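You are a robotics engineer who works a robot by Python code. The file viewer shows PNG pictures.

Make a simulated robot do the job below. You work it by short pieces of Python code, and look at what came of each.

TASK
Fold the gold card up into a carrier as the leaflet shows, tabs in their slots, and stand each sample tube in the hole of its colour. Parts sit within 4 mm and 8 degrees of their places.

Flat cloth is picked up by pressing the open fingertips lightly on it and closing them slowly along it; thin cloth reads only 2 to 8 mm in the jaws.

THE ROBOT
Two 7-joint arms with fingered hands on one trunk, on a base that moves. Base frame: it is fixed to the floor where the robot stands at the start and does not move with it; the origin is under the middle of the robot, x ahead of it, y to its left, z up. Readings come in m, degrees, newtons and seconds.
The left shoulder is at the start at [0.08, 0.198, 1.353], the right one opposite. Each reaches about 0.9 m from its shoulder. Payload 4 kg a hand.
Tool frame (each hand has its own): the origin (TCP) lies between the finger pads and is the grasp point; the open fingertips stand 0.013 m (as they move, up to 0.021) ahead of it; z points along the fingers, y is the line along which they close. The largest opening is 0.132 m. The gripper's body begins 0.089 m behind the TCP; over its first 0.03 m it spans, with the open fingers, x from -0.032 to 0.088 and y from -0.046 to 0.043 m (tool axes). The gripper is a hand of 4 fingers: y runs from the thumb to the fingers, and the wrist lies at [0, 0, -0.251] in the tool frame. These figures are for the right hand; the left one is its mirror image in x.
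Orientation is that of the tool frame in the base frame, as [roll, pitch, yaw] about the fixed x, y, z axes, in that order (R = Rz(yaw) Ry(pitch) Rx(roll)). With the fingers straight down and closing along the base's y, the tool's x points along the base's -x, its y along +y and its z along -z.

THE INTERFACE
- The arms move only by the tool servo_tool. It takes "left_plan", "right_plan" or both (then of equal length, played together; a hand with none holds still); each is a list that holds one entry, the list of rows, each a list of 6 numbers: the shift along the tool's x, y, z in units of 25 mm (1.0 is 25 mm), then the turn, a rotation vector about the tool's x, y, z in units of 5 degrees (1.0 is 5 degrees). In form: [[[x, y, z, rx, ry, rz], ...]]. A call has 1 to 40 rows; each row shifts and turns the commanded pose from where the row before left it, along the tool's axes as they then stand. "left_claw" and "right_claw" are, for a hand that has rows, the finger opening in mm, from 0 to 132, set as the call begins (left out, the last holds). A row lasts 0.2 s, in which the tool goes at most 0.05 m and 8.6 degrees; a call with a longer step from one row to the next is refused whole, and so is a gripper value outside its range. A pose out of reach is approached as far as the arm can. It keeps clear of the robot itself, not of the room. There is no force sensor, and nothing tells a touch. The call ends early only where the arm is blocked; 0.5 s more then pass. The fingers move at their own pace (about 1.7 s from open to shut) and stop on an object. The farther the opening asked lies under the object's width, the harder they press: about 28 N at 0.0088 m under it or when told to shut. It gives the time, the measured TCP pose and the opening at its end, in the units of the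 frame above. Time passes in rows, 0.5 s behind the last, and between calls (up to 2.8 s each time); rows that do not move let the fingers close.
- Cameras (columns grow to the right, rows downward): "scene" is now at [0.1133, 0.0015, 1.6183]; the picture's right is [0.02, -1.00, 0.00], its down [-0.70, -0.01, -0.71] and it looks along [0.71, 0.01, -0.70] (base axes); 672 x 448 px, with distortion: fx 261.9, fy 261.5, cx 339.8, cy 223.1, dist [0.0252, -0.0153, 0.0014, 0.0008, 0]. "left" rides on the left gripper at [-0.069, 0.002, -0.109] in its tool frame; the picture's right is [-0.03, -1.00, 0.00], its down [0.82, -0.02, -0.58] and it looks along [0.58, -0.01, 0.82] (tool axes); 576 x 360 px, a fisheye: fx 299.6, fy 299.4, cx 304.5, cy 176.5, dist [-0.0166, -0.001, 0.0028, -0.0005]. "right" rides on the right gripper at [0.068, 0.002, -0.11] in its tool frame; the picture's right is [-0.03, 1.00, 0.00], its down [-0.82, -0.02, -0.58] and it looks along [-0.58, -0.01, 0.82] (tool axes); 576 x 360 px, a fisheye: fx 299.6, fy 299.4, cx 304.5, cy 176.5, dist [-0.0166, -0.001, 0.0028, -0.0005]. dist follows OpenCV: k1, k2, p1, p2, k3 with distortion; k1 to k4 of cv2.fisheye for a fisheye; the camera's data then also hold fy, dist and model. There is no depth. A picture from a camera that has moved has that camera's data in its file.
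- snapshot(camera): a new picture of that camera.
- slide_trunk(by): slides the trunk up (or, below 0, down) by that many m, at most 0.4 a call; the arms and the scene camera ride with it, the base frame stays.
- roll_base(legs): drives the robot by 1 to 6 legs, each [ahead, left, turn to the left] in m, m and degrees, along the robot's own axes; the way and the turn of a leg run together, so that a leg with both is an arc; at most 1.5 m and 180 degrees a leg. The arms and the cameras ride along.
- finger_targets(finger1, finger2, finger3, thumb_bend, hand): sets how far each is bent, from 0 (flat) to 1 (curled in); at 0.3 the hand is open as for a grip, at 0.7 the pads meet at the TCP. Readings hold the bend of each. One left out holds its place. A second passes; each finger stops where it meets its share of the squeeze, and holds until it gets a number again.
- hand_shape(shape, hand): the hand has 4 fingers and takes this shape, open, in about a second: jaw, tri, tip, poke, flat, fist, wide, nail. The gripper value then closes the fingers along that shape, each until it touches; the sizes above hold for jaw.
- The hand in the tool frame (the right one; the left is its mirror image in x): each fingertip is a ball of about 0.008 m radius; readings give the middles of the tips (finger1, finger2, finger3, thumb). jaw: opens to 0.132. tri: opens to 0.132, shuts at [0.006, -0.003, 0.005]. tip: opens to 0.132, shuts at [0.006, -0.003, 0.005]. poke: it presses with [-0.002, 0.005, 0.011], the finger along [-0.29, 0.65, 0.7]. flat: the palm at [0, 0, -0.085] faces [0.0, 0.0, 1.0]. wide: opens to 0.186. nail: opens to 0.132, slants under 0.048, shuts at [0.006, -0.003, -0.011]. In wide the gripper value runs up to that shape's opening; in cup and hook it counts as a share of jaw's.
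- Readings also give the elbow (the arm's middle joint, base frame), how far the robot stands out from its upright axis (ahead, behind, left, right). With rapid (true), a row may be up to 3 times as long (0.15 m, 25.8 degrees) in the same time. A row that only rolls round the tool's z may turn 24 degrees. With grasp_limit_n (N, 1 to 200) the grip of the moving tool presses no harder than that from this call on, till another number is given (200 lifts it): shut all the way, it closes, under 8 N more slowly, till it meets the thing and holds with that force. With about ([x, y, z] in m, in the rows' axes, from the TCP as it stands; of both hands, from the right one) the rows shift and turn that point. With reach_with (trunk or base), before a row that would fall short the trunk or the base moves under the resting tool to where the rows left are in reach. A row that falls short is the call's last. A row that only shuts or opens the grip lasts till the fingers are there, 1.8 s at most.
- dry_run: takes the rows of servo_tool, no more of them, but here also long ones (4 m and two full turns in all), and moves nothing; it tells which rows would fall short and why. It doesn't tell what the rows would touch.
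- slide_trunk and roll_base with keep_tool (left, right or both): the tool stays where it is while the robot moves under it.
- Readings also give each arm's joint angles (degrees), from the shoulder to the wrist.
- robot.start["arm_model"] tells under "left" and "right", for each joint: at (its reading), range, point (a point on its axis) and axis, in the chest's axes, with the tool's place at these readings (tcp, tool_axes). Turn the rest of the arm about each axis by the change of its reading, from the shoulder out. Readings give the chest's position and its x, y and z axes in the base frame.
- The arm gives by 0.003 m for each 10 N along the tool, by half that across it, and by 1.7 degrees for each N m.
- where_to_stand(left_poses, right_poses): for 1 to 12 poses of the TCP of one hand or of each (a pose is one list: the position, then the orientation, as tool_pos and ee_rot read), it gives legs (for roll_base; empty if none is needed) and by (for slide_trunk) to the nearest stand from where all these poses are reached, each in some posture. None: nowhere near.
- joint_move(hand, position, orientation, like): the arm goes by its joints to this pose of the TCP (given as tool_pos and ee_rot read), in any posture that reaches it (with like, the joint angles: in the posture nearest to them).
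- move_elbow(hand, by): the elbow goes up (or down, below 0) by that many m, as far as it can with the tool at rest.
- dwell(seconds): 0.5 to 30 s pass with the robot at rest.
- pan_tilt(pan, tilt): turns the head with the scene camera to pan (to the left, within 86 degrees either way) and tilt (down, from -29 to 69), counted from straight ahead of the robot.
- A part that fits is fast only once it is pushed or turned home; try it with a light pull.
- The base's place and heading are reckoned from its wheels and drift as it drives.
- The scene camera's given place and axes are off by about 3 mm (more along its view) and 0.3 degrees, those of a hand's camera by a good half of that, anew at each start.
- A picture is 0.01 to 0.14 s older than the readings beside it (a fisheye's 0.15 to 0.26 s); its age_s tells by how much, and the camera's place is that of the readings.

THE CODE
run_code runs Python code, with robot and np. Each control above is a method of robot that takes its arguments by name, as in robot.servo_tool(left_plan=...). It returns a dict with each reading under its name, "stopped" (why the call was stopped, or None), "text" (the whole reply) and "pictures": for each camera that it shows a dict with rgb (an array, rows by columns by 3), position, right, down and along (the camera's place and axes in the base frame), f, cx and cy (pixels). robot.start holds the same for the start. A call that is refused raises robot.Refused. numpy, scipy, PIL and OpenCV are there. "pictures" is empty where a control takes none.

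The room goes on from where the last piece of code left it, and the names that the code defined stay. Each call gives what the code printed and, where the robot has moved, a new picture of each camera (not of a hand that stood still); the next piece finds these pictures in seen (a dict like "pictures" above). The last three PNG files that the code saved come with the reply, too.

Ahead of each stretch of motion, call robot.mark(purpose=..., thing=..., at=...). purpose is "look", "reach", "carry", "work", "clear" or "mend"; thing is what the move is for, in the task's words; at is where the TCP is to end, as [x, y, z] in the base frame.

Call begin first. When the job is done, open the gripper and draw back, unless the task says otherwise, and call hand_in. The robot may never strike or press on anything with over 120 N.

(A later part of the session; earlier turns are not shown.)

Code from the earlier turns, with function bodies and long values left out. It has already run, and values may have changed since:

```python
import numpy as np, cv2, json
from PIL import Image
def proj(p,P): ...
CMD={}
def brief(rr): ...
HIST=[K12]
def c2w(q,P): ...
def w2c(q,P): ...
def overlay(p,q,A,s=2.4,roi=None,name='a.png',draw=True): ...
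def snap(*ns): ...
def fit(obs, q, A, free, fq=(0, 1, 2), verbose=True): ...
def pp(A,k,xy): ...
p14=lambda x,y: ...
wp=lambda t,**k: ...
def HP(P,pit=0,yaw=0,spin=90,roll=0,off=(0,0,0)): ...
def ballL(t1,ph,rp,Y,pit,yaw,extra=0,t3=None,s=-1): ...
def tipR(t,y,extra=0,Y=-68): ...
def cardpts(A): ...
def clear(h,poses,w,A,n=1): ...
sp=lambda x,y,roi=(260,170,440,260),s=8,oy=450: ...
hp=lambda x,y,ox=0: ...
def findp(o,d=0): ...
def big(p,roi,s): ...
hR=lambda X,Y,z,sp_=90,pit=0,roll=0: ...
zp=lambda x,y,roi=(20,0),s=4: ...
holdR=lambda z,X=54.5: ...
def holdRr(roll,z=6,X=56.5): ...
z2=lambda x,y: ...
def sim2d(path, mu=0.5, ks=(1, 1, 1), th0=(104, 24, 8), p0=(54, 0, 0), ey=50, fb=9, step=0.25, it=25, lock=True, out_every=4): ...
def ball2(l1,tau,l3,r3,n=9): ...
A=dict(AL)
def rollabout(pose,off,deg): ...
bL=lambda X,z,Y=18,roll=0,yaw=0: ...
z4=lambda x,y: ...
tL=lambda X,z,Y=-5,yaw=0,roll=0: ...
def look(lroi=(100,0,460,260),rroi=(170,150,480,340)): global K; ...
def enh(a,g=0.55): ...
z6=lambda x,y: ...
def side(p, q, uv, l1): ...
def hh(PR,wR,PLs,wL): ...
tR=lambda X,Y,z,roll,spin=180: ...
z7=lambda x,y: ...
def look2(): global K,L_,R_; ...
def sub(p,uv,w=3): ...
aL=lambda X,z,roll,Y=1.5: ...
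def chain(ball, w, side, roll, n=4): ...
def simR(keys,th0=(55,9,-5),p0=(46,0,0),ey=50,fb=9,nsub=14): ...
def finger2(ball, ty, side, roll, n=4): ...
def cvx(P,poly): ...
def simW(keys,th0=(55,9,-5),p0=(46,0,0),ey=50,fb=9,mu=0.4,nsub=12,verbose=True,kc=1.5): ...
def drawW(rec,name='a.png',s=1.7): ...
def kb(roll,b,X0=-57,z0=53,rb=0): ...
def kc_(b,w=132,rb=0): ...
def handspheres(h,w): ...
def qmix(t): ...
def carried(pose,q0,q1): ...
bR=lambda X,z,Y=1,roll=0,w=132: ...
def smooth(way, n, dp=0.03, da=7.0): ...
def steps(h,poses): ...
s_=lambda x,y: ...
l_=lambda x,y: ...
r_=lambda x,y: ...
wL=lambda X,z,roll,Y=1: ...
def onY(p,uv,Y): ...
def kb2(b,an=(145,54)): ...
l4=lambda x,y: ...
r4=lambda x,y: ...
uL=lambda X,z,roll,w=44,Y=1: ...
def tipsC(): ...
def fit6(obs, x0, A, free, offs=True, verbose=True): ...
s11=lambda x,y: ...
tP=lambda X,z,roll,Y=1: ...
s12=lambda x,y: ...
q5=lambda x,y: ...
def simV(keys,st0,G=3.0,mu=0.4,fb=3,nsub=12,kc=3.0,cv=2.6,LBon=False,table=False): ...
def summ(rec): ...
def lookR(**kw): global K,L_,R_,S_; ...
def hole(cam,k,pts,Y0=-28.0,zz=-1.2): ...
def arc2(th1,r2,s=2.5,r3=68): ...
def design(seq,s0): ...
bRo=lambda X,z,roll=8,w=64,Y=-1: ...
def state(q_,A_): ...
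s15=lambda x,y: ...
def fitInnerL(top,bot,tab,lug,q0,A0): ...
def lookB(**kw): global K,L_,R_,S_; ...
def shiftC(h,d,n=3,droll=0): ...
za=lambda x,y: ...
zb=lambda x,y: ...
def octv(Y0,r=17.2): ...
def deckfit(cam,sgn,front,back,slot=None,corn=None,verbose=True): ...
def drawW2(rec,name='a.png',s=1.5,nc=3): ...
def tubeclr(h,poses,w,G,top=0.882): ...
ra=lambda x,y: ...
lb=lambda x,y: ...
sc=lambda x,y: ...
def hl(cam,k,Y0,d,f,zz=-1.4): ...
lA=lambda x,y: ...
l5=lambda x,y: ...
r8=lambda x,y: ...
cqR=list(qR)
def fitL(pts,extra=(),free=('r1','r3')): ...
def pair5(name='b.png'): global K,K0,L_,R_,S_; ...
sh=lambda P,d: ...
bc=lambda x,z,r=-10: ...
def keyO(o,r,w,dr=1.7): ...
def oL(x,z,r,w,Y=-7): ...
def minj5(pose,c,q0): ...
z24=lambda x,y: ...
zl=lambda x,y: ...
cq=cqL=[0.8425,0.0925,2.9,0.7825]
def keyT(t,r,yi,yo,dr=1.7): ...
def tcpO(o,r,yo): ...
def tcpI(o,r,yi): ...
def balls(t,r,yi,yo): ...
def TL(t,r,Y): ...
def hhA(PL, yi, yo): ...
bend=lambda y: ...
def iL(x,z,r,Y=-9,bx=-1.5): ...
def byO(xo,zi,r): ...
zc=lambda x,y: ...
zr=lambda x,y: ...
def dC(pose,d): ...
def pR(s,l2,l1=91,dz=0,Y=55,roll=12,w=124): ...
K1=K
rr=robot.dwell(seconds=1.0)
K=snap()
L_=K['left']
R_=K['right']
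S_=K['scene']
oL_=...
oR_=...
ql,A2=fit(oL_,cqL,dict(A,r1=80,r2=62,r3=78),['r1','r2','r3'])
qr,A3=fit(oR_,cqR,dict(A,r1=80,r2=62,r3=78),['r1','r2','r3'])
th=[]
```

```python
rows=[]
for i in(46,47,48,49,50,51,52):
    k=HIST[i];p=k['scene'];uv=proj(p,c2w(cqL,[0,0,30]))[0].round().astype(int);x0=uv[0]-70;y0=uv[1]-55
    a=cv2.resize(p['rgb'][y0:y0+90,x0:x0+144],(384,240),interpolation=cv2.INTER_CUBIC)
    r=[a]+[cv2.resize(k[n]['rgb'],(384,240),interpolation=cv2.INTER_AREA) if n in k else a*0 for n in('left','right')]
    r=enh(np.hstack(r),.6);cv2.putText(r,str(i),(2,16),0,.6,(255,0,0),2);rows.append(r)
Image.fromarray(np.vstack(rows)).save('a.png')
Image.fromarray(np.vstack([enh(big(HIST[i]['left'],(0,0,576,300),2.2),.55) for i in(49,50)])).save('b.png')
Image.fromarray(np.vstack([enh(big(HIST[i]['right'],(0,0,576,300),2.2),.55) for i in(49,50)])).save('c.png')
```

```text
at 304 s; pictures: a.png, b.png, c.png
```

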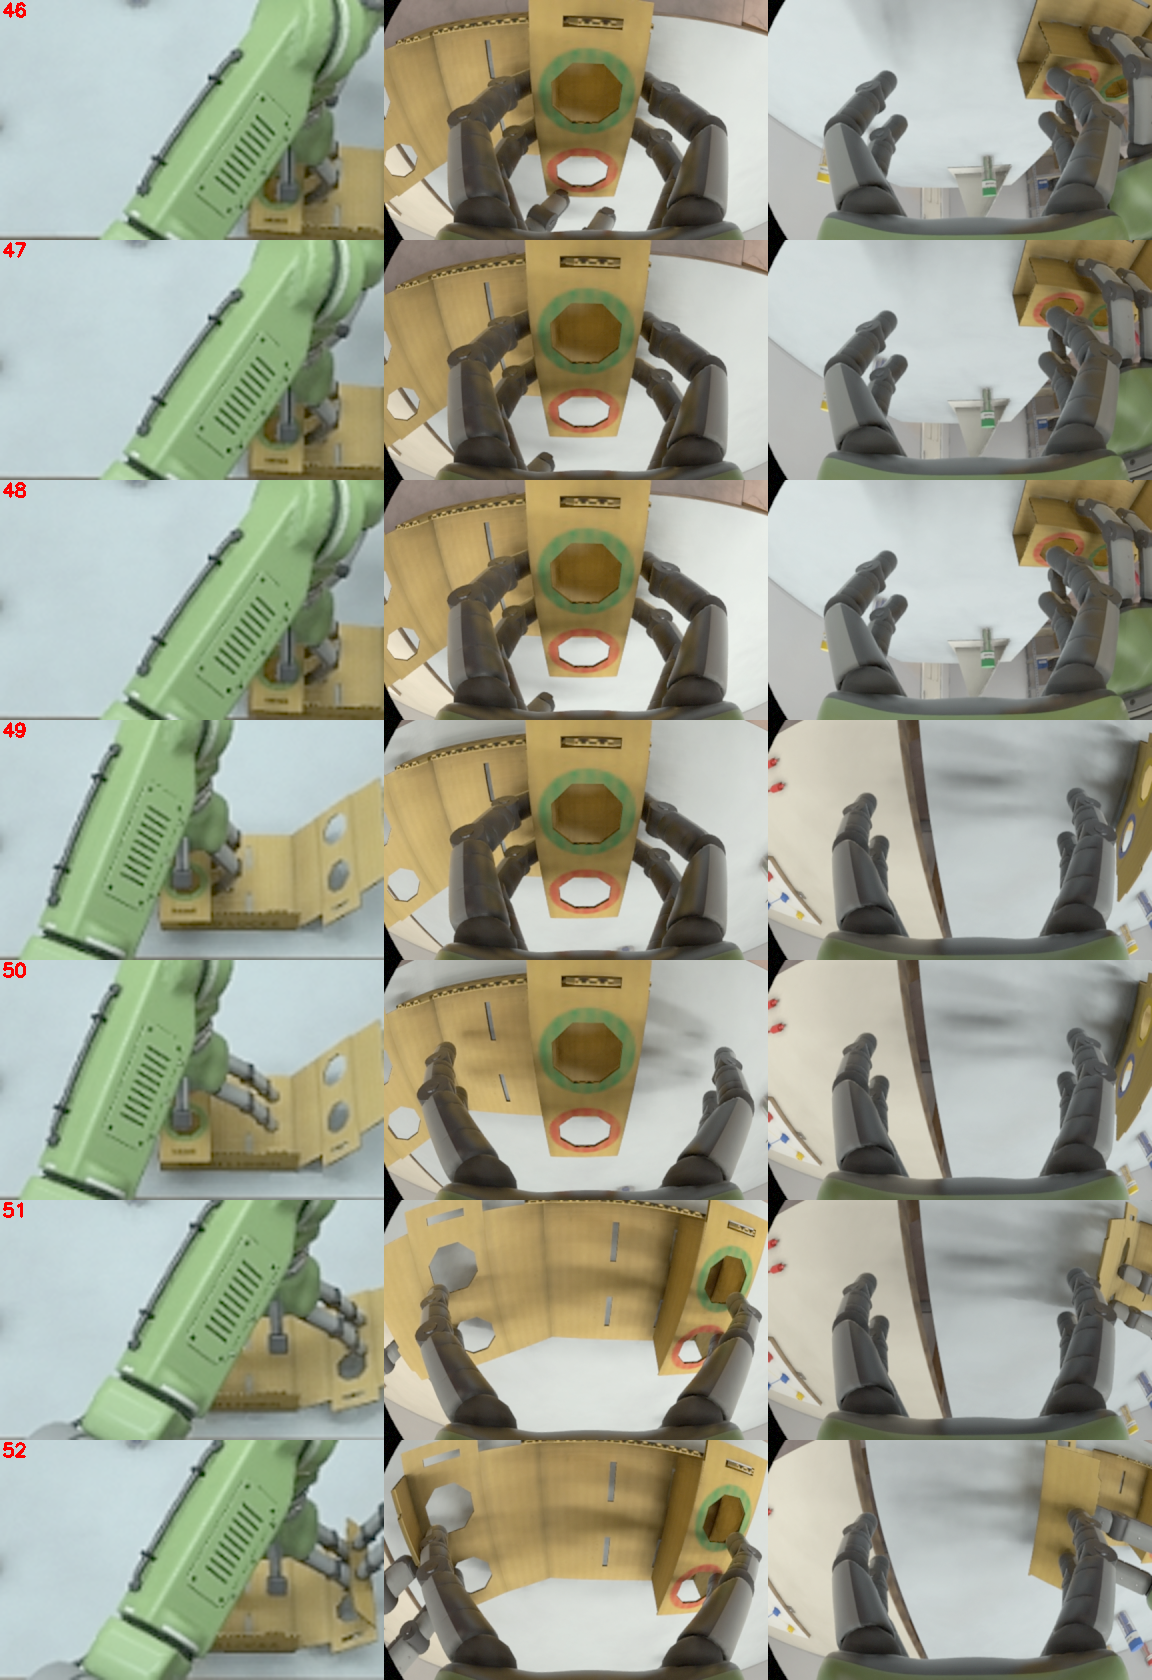

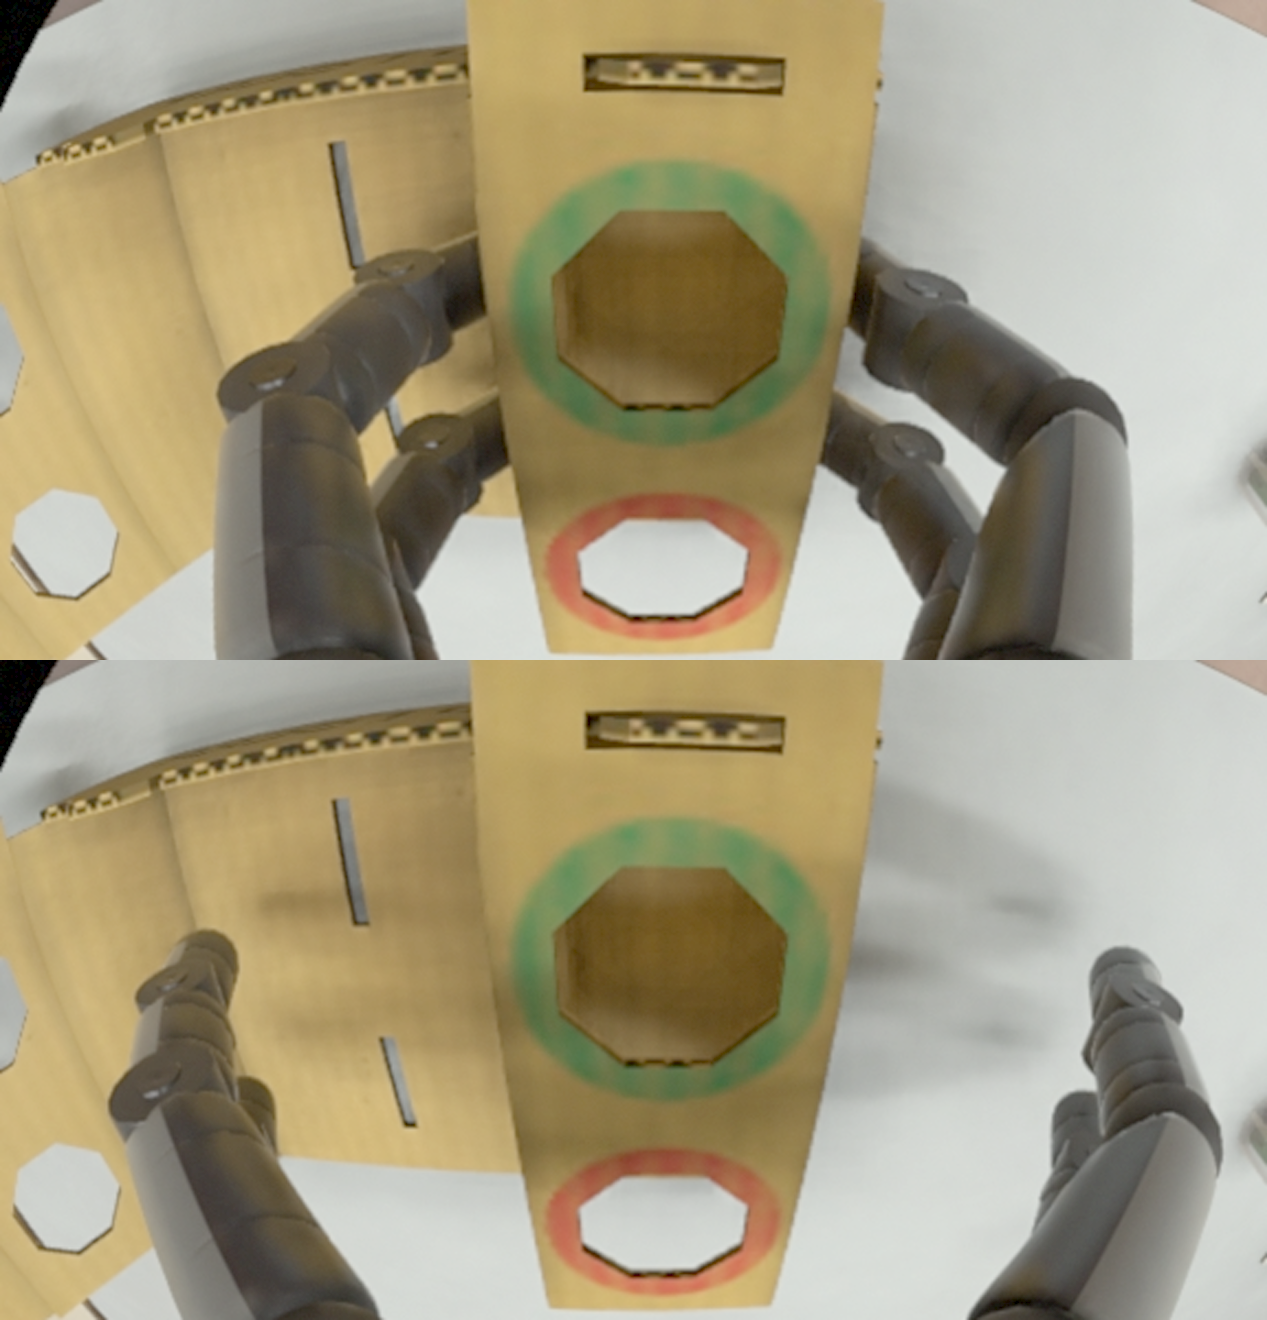

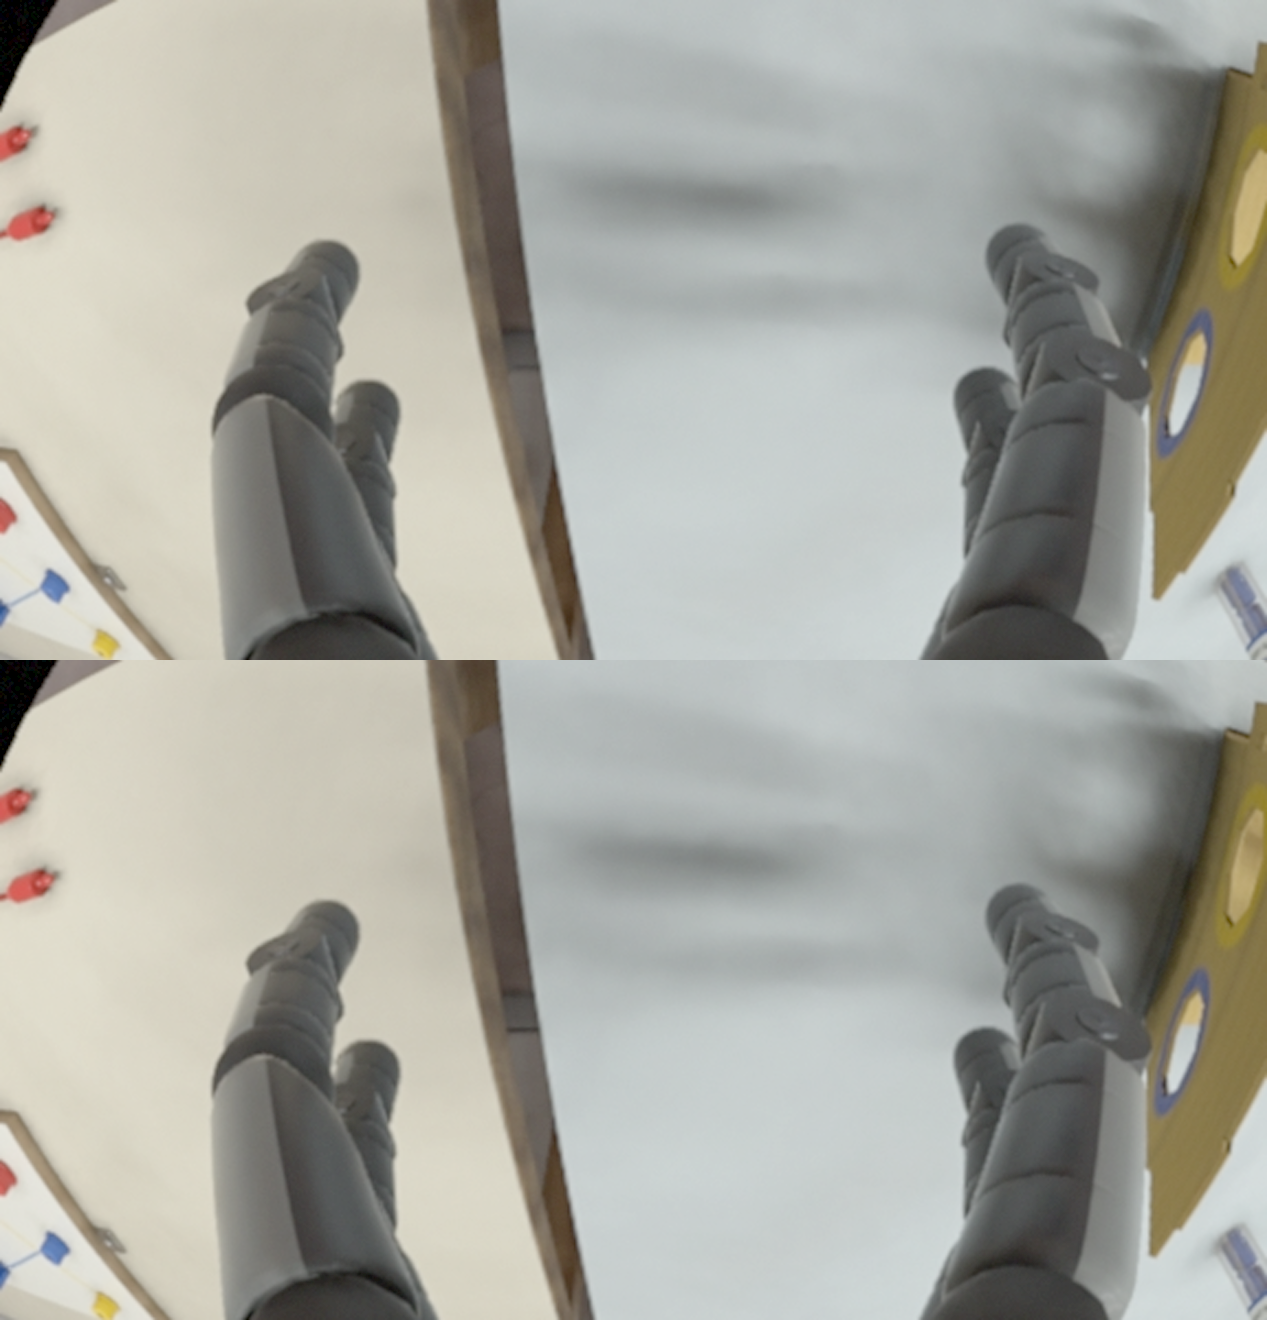

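```python
def zoomat(p,P,q,w=50,h=110,s=6,g=.5):
    uv=proj(p,c2w(q,P))[0].round().astype(int);x0=int(np.clip(uv[0]-w//2,0,576-w));y0=int(np.clip(uv[1]-h//2,0,360-h));return enh(big(p,(x0,y0,x0+w,y0+h),s),g)
ims=[enh(big(HIST[51]['left'],(400,30,470,230),6),.5),enh(big(HIST[52]['left'],(390,30,460,230),6),.5),enh(big(HIST[94]['left'],(60,10,130,210),6),.5) if 0 else zoomat(HIST[93]['left'],[24,0,0],cqL,70,200),zoomat(HIST[97]['left'],[24,0,0],cqL,70,200)]
Image.fromarray(np.hstack(ims)).save('a.png')
Image.fromarray(np.hstack([enh(big(HIST[i]['left'],(150,30,220,130),7),.5) for i in(106,107,109)])).save('b.png')
Image.fromarray(np.hstack([enh(big(HIST[i]['left'],(20,10,140,130),5),.55) for i in(106,107)])).save('c.png')
```

```text
at 304 s; pictures: a.png, b.png, c.png
```

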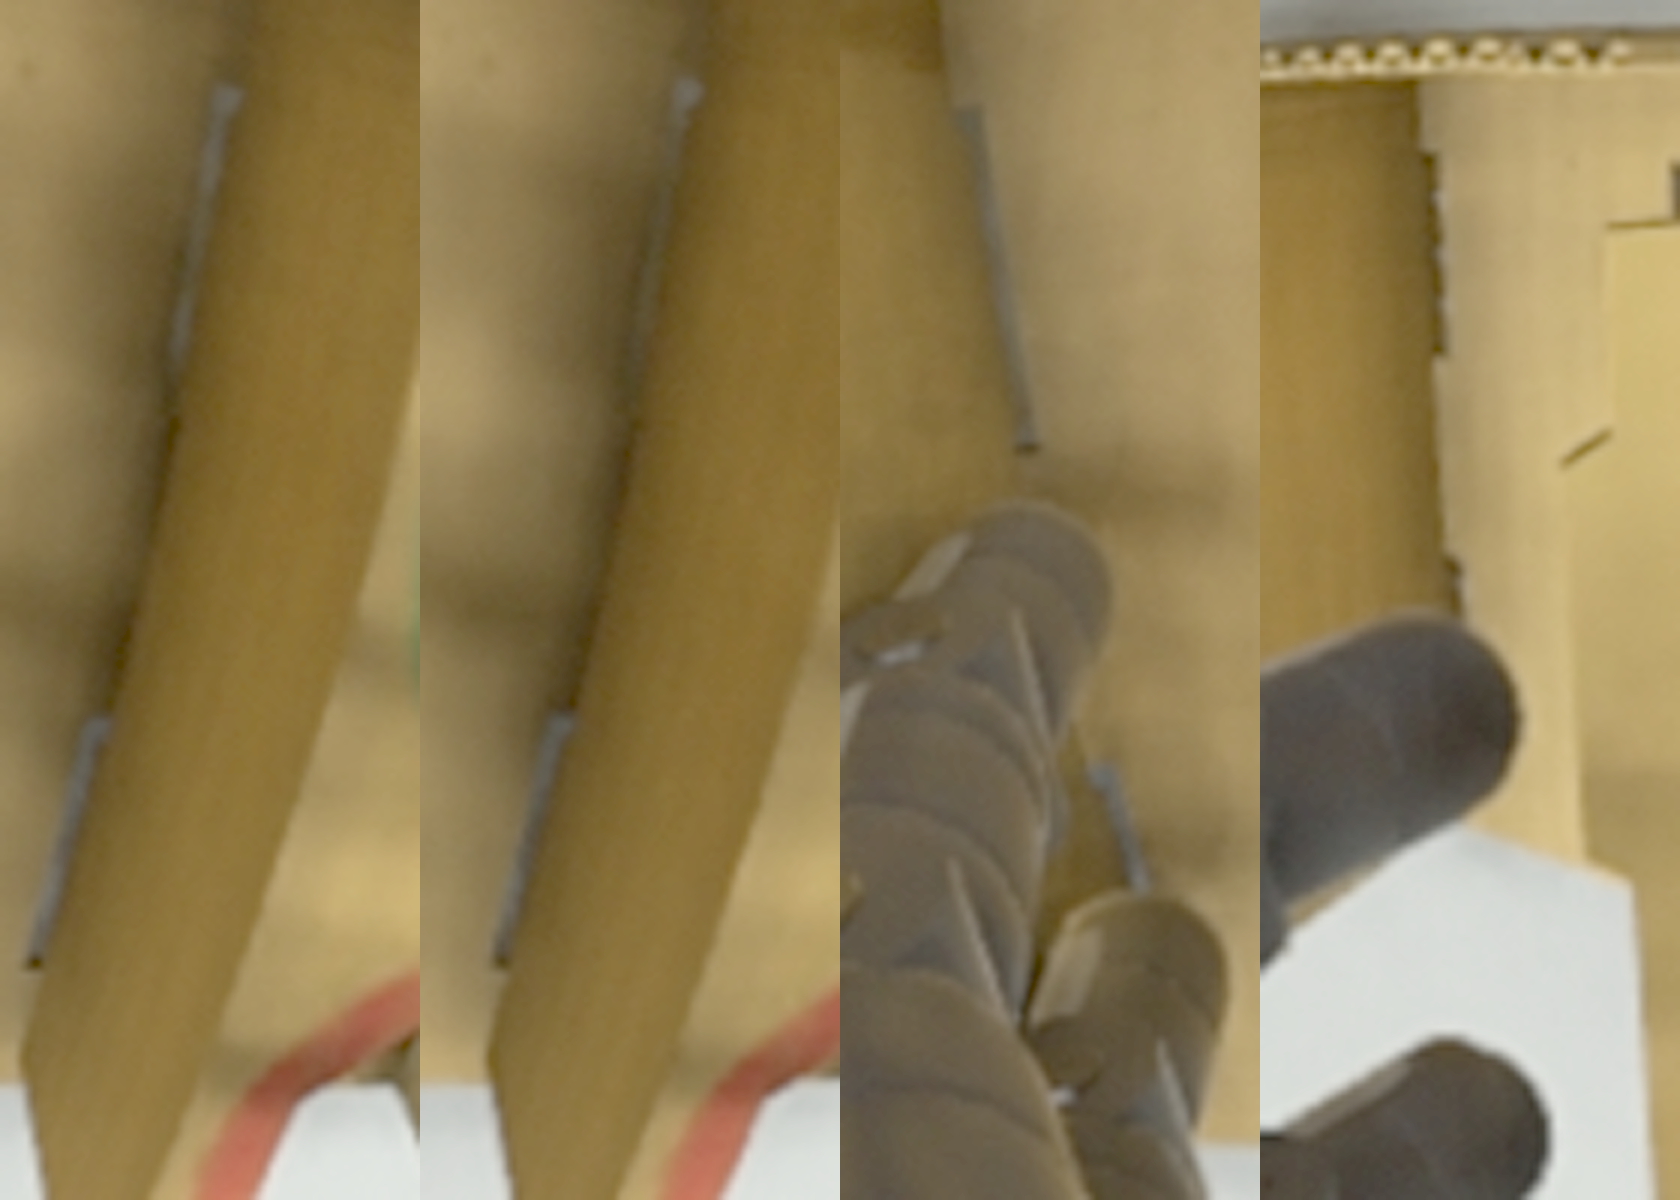

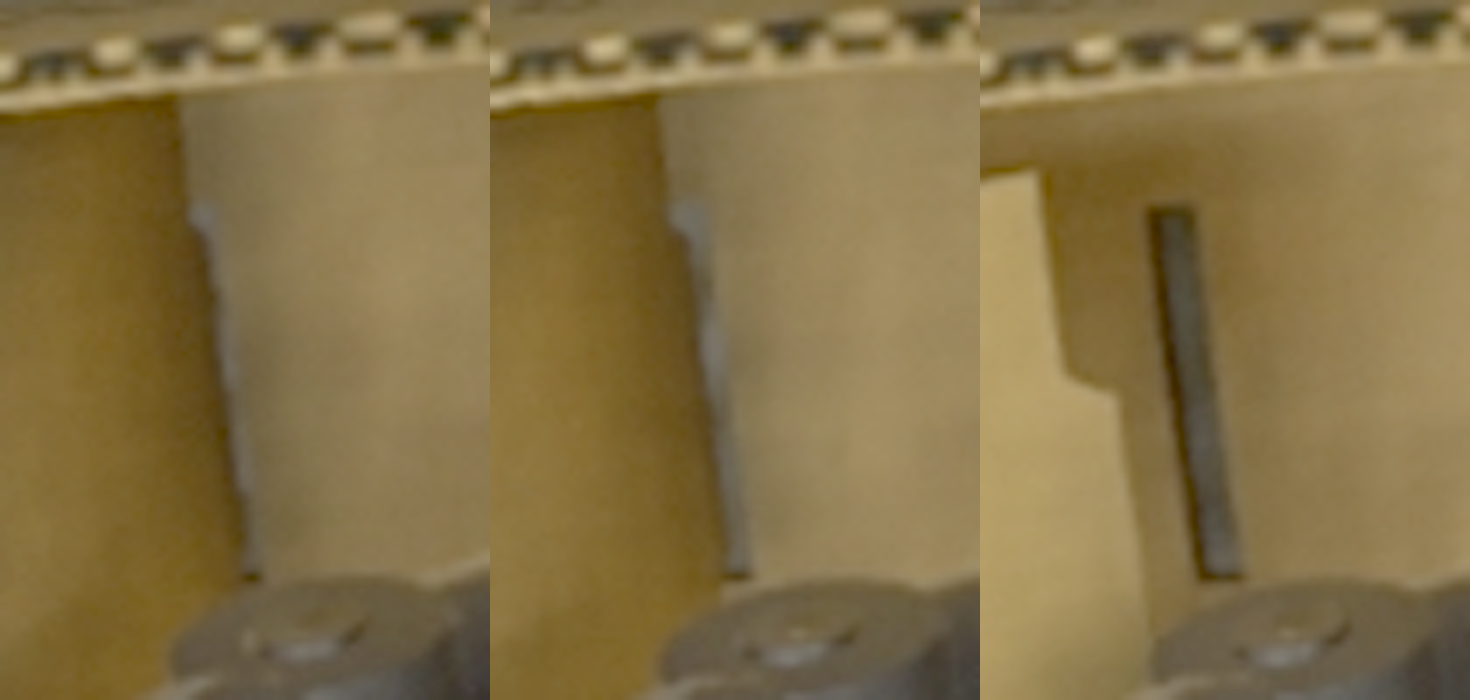

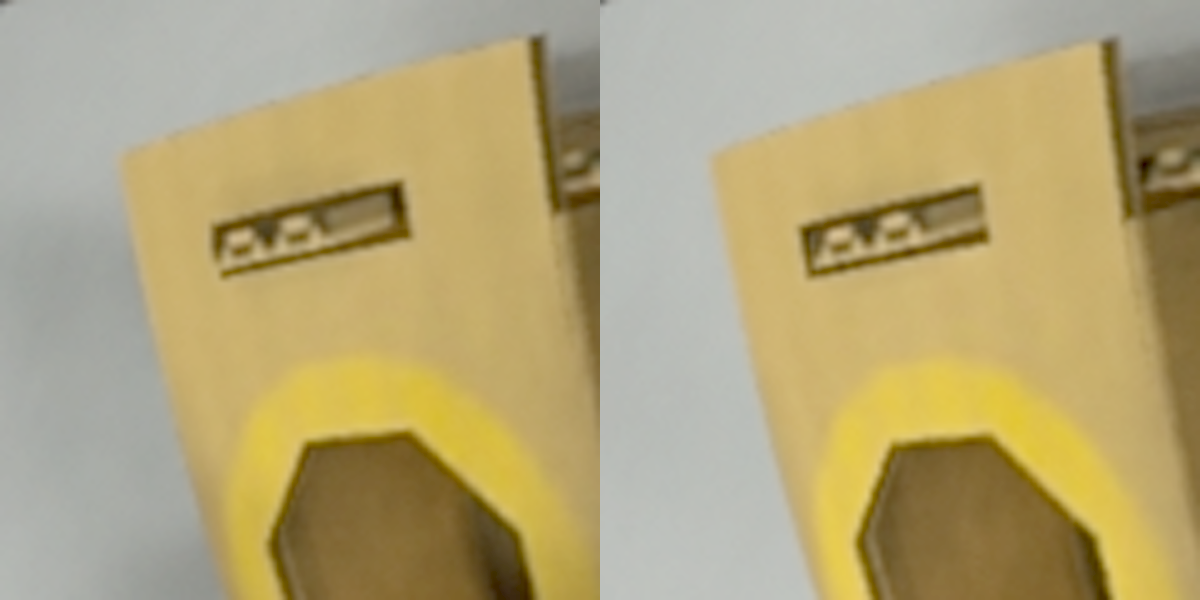

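```python
def rect(p,q,X0,X1,Y0,Y1,z=1.4,s=8):
    X,Y=np.meshgrid(np.arange(X0,X1,1/s),np.arange(Y0,Y1,1/s));uv=proj(p,c2w(q,np.c_[X.ravel(),Y.ravel(),np.full(X.size,z)])).reshape(*X.shape,2).astype(np.float32)
    return cv2.remap(p['rgb'],uv[...,0],uv[...,1],cv2.INTER_CUBIC)
ims=[]
for i in(89,91,93,94,96,97,98,103,104,105,106,107,109):
    p=HIST[i]['left'];c=w2c(cqL,p['position']);ang=np.degrees(np.arctan2(24-c[0],c[2]));print(i,c.round(0),round(ang,1))
    a=enh(rect(p,cqL,15,35,-62,0,s=10),.5);cv2.putText(a,'%d %.0f'%(i,ang),(2,16),0,.6,(255,0,0),2);ims.append(a)
ims.append(ims[0]*0)
Image.fromarray(np.vstack([np.hstack(ims[:7]),np.hstack(ims[7:])])).save('a.png')
```

```text
89 [-55. -61. 138.] 29.6
91 [-50. -63. 136.] 28.4
93 [-57. -63. 138.] 30.4
94 [-250.  -74.  196.] 54.5
96 [-112.  -74.  200.] 34.2
97 [-174.  -75.  180.] 47.7
98 [-114.  -77.  177.] 38.0
103 [-113.  -78.  173.] 38.3
104 [-85. -79. 160.] 34.2
105 [-51. -79. 149.] 26.8
106 [-50. -79. 144.] 27.1
107 [-50. -79. 144.] 27.2
109 [-50. -79. 144.] 27.2
at 304 s; pictures: a.png
```

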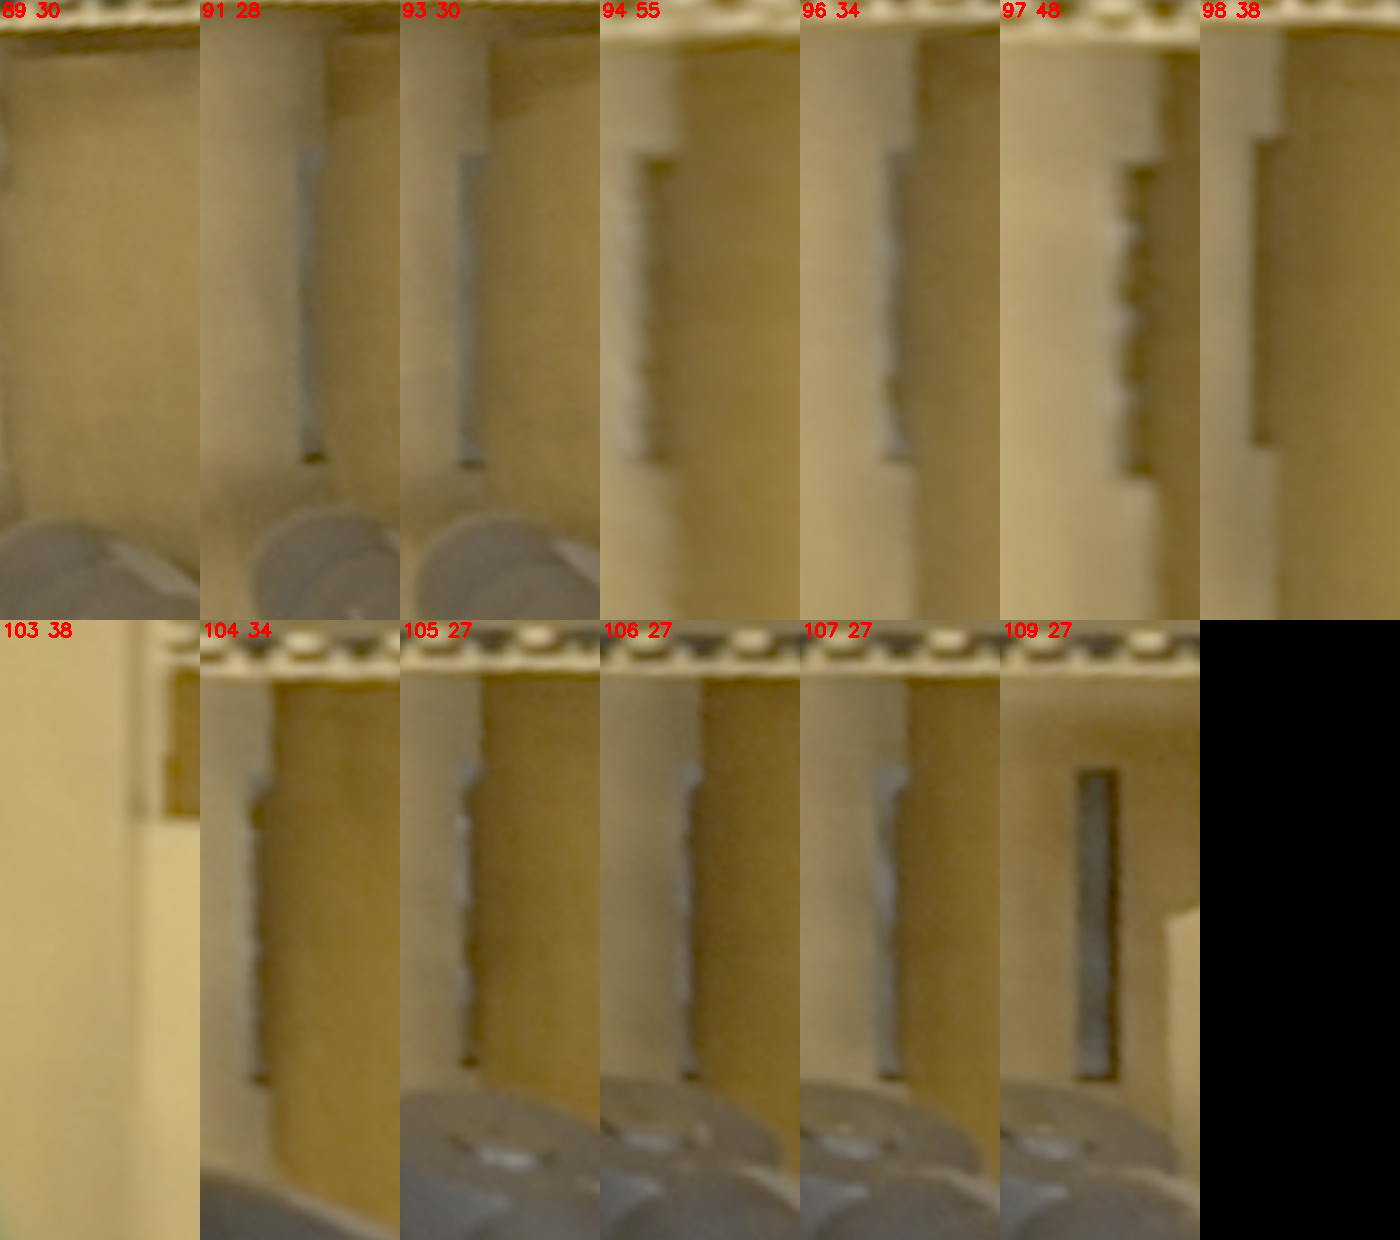

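```python
oL2=oL_[:5]+oL_[6:]+[(L_,'r3',(46.5,-44,-1.3),z24(406,207))]
for l3_ in(75,90):
    ql,A2=fit(oL2,cqL,dict(A,r1=79,r2=70,r3=l3_),['r2','r3'])
qq,A4=fit(oL2+oR_,[0.8445,0.0933,3.3,0.7825],dict(A,r1=79,r2=70,r3=82),['r1','r2','r3'])
Image.fromarray(enh(overlay(L_,ql,A2,5,roi=(10,20,250,260),name=None),.55)).save('a.png')
Image.fromarray(enh(overlay(R_,qr,A3,5,roi=(250,0,520,140),name=None),.55)).save('b.png')
Image.fromarray(enh(overlay(S_,qq,A4,12,roi=(295,140,385,220),name=None),.7)).save('c.png')
```

```text
[0.8425 0.092  3.7918 0.7825] {'e': 89.0, 'r1': 79.0, 'r2': 68.0, 'r3': 84.3, 'l1': 90.0, 'l2': 67.0, 'l3': 104.0} res [[-0.9, -0.0], [0.5, 1.3], [0.7, -1.6], [-1.9, -0.0], [-0.6, -0.3], [0.3, 0.7], [-0.7, 0.6], [1.0, 1.0], [0.0, -0.1], [0.2, -1.1]]
[0.8425 0.092  3.7918 0.7825] {'e': 89.0, 'r1': 79.0, 'r2': 68.0, 'r3': 84.3, 'l1': 90.0, 'l2': 67.0, 'l3': 104.0} res [[-0.9, -0.0], [0.5, 1.3], [0.7, -1.6], [-1.9, -0.0], [-0.6, -0.3], [0.3, 0.7], [-0.7, 0.6], [1.0, 1.0], [0.0, -0.1], [0.2, -1.1]]
[0.8443 0.0936 3.0677 0.7825] {'e': 89.0, 'r1': 77.5, 'r2': 71.2, 'r3': 81.1, 'l1': 90.0, 'l2': 67.0, 'l3': 104.0} res [[-0.7, 2.8], [0.4, 3.8], [1.9, -0.0], [-0.1, 2.0], [-2.2, 1.1], [-1.6, 3.1], [-2.5, 2.8], [-1.3, 3.0], [-2.2, 1.8], [0.1, 1.5], [-1.0, -0.1], [-1.2, 1.5], [1.2, -0.8], [1.2, -0.4], [1.4, -0.2], [1.2, -0.1], [2.3, -0.3], [1.8, -0.1], [0.8, -2.5], [-0.3, -3.0], [-0.3, -1.0], [1.5, -1.6], [1.5, -3.3], [-0.7, -3.7], [-0.6, -2.9], [0.7, -1.5]]
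at 304 s; pictures: a.png, b.png, c.png
```

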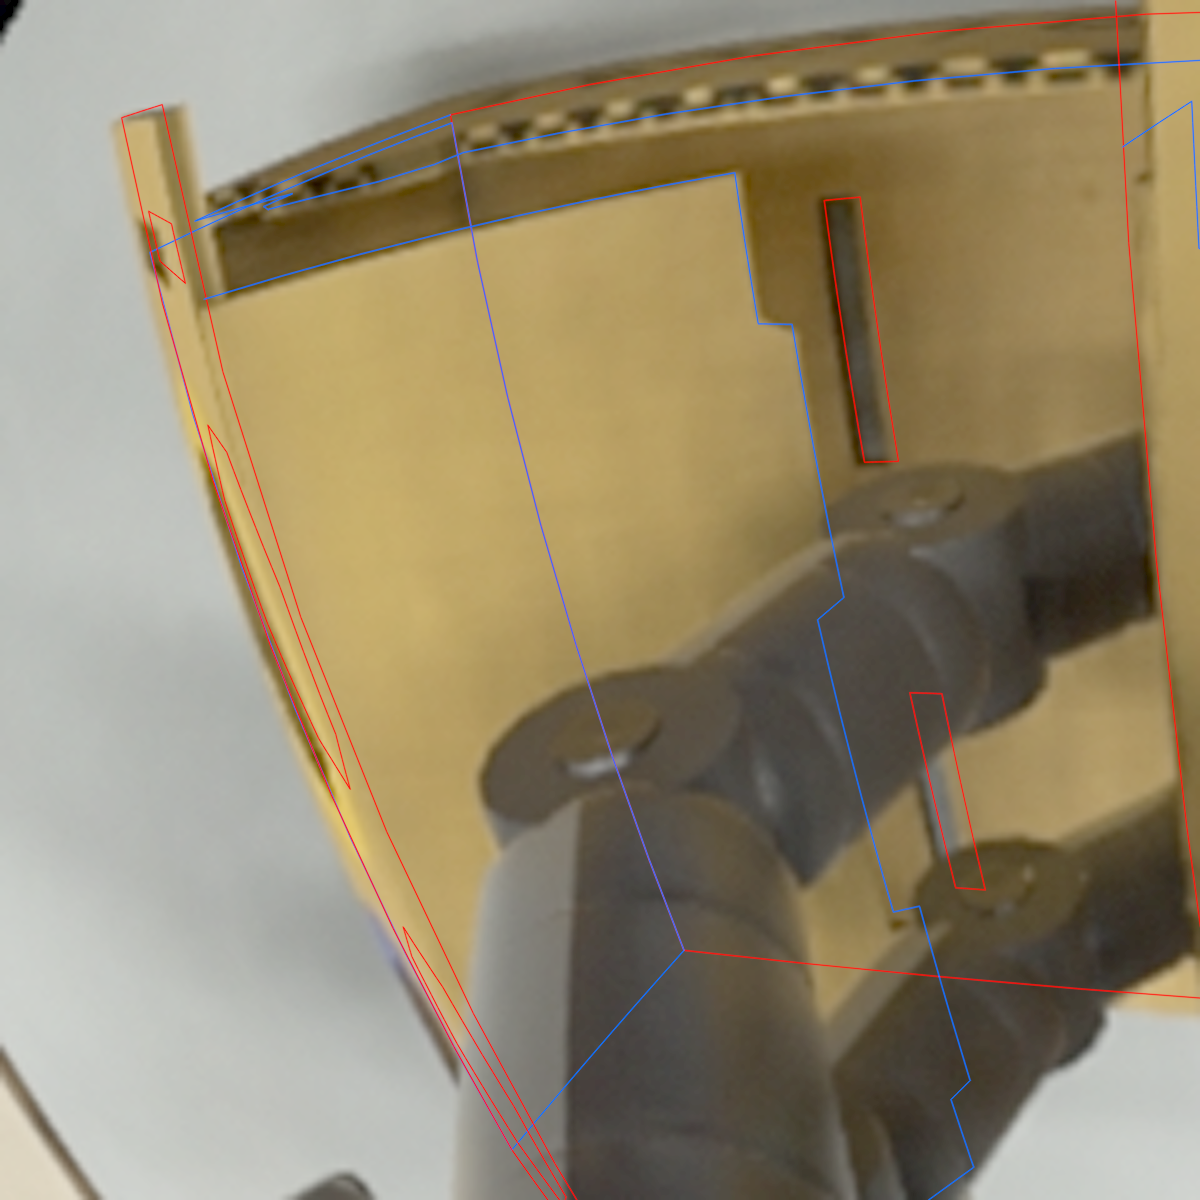

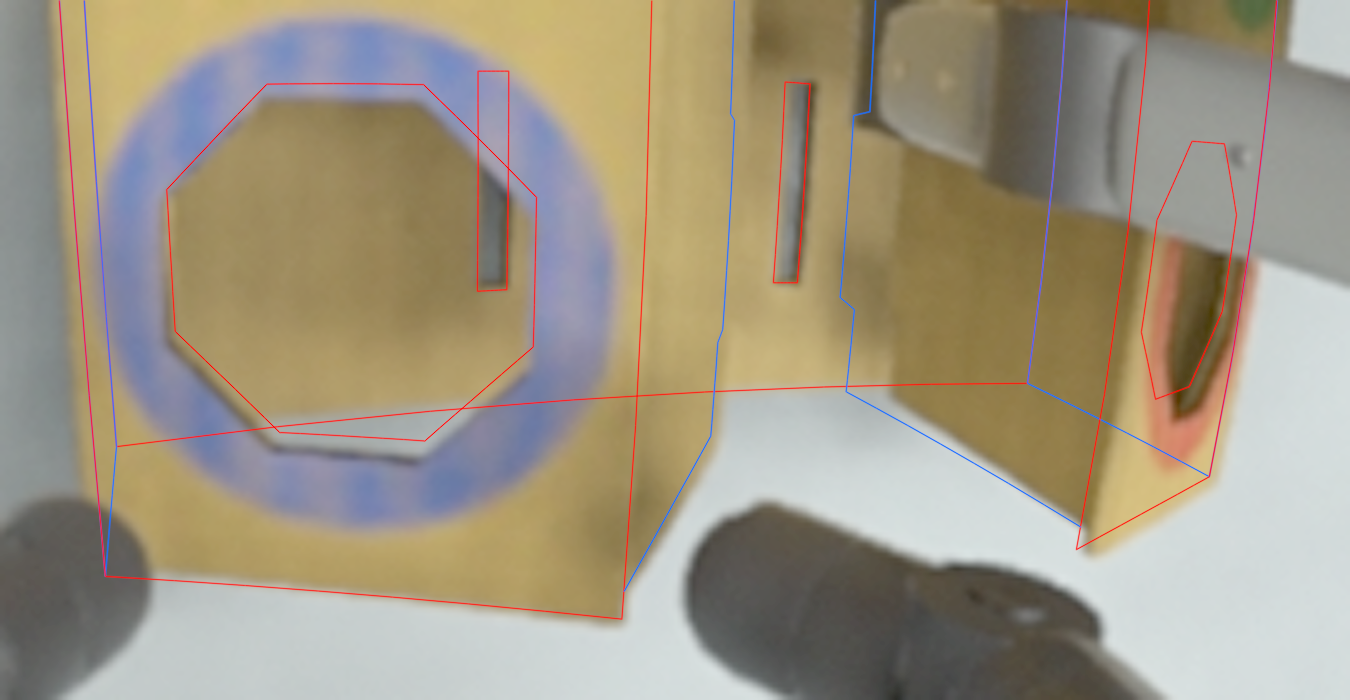

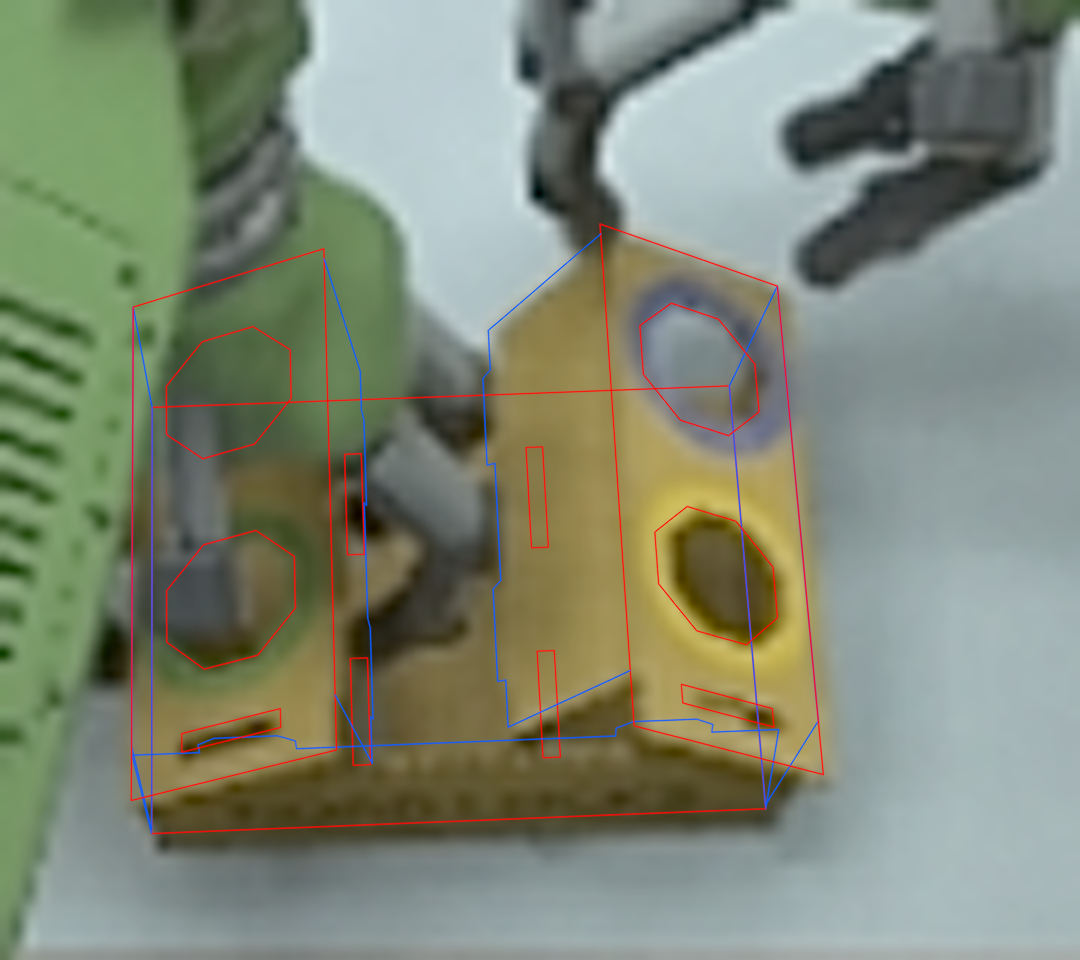

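```python
p=HIST[51]['left']
Image.fromarray(enh(big(p,(300,0,576,260),5),.55)).save('a.png')
ims=[enh(big(HIST[i]['right'],(370,0,530,150),5),.5) for i in(44,45,46,47,48,50)]
Image.fromarray(np.vstack([np.hstack(ims[0:2]),np.hstack(ims[2:4]),np.hstack(ims[4:6])])).save('b.png')
```

```text
at 304 s; pictures: a.png
```

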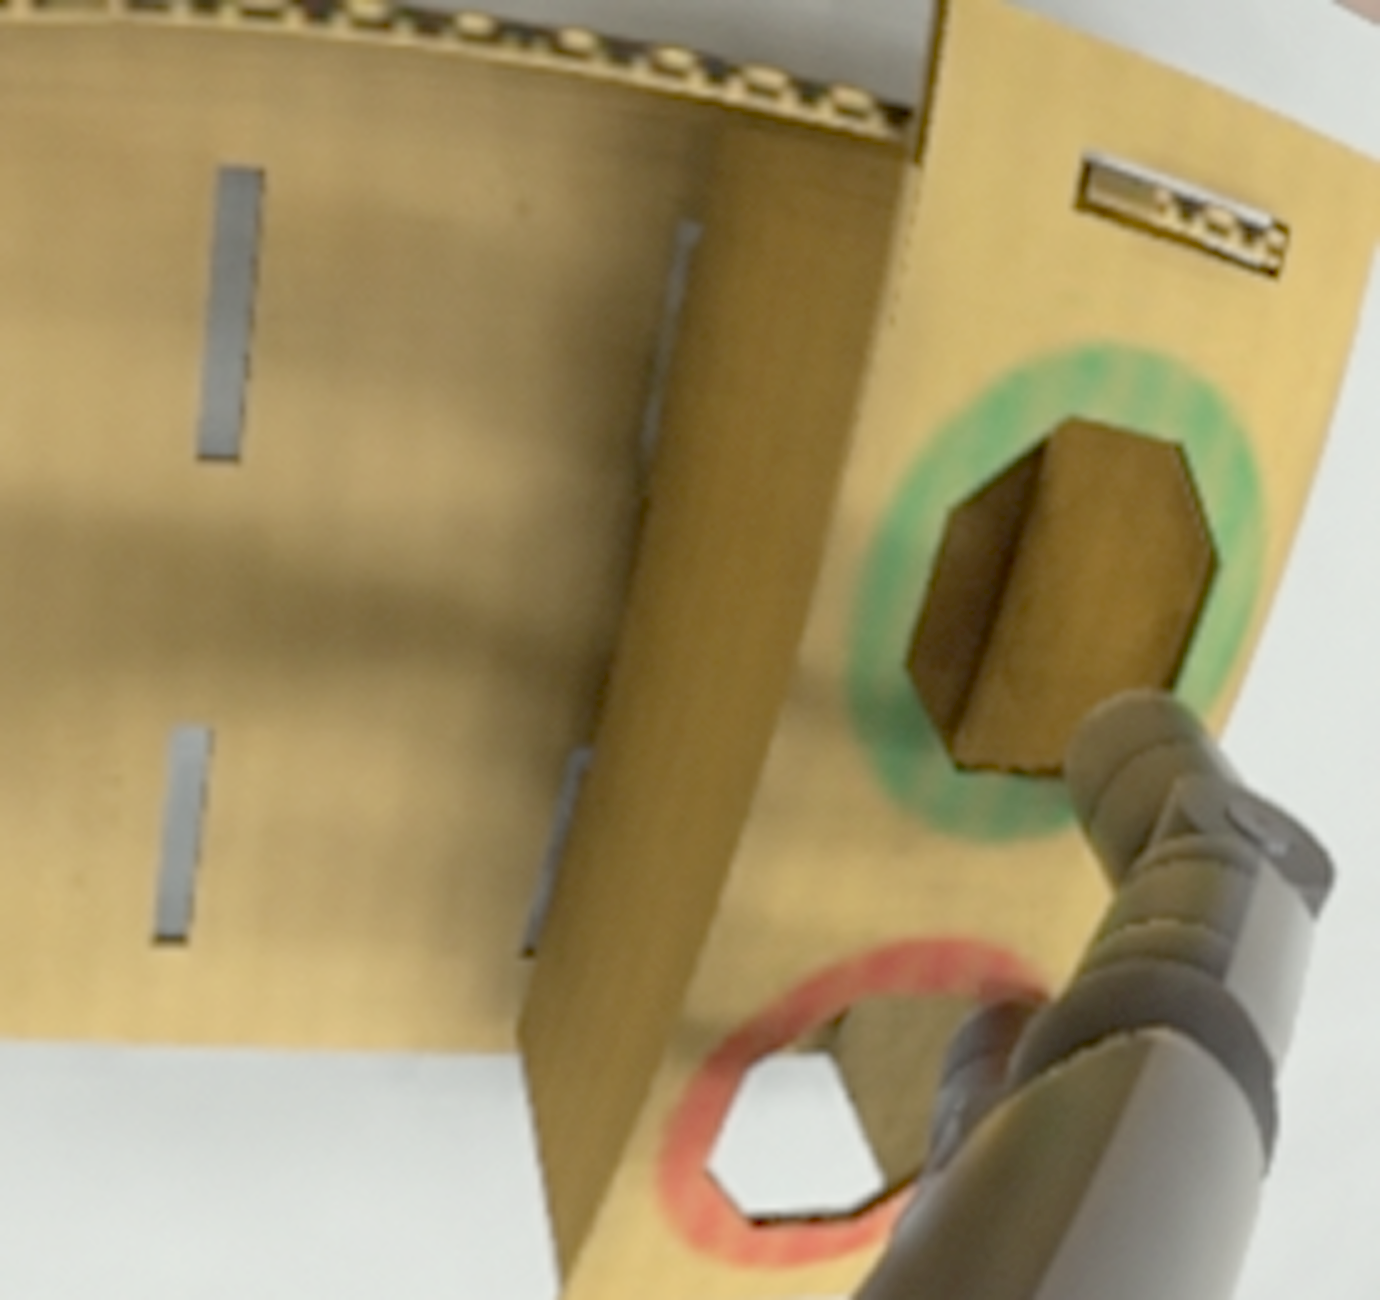

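```python
zz=lambda x,y:((x+.5)/5-.5+300,(y+.5)/5-.5)
ob=[(p,'base',(26.2,-46.5,1.4),zz(218,166)),(p,'base',(21.8,-46.5,1.4),zz(264,168)),(p,'base',(26.2,-15.5,1.4),zz(196,462)),(p,'base',(21.8,-15.5,1.4),zz(241,463)),(p,'base',(26.2,46.5,1.4),zz(152,946)),(p,'base',(21.8,46.5,1.4),zz(187,946)),(p,'base',(-21.8,-46.5,1.4),zz(679,222)),(p,'base',(-21.8,46.5,1.4),zz(520,957))]
ob+=[(p,'l2',(53.7,-77,-1.3),zz(945,-8)),(p,'l2',(39.5,-62.5,-1.3),zz(1073,207)),(p,'l2',(13.5,-62.5,-1.3),zz(1281,281))]+hl(p,'l2',-28.5,dict(fi=(1071,414),fo=(1183,441),of=(1222,560),ib=(904,664),bi=(956,772),**{'if':(947,517)}),zz)
q51,A51=fit(ob,cqL,dict(A,l1=90,l2=88,l3=93),['l1','l2'])
c=w2c(q51,p['position']);print(c,np.degrees(np.arctan2(24+c[0],c[2])))
ims=[enh(rect(HIST[i]['left'],q51,-35,-15,-62,60,s=10),.5)[:,::-1] for i in(51,52)]+[enh(rect(HIST[i]['left'],cqL,15,35,-62,60,s=10),.5) for i in(93,106)]
Image.fromarray(np.hstack(ims)).save('a.png')
ims=[enh(big(HIST[i]['right'],(370,0,530,150),5),.5) for i in(45,46,47,48)]
Image.fromarray(np.vstack([np.hstack(ims[0:2]),np.hstack(ims[2:4])])).save('b.png')
k=HIST[106]['right']
# the right deck as it was held
zq=lambda x,y:((x+.5)/2.4-.5,(y+.5)/2.4-.5)
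Image.fromarray(enh(big(k,(240,0,440,270),5),.55)).save('c.png')
```

```text
[ 0.8852  0.0944 -0.4759  0.7825] {'e': 89.0, 'r1': 91.0, 'r2': 88.0, 'r3': 93.0, 'l1': 92.5, 'l2': 84.6, 'l3': 93.0} res [[0.8, 1.9], [0.5, 2.3], [0.3, 0.6], [-0.3, 0.9], [-0.3, -2.0], [-0.4, -1.8], [-0.6, 2.4], [-1.4, -2.1], [4.1, -0.2], [-0.8, 0.8], [-3.2, -0.2], [0.1, 0.2], [-1.1, 0.0], [-1.9, -0.7], [0.9, -0.8], [0.3, -1.4], [1.5, -1.5]]
[ 44.8903 -68.2822 149.1436] 24.79249597485174
at 304 s; pictures: a.png, b.png, c.png
```

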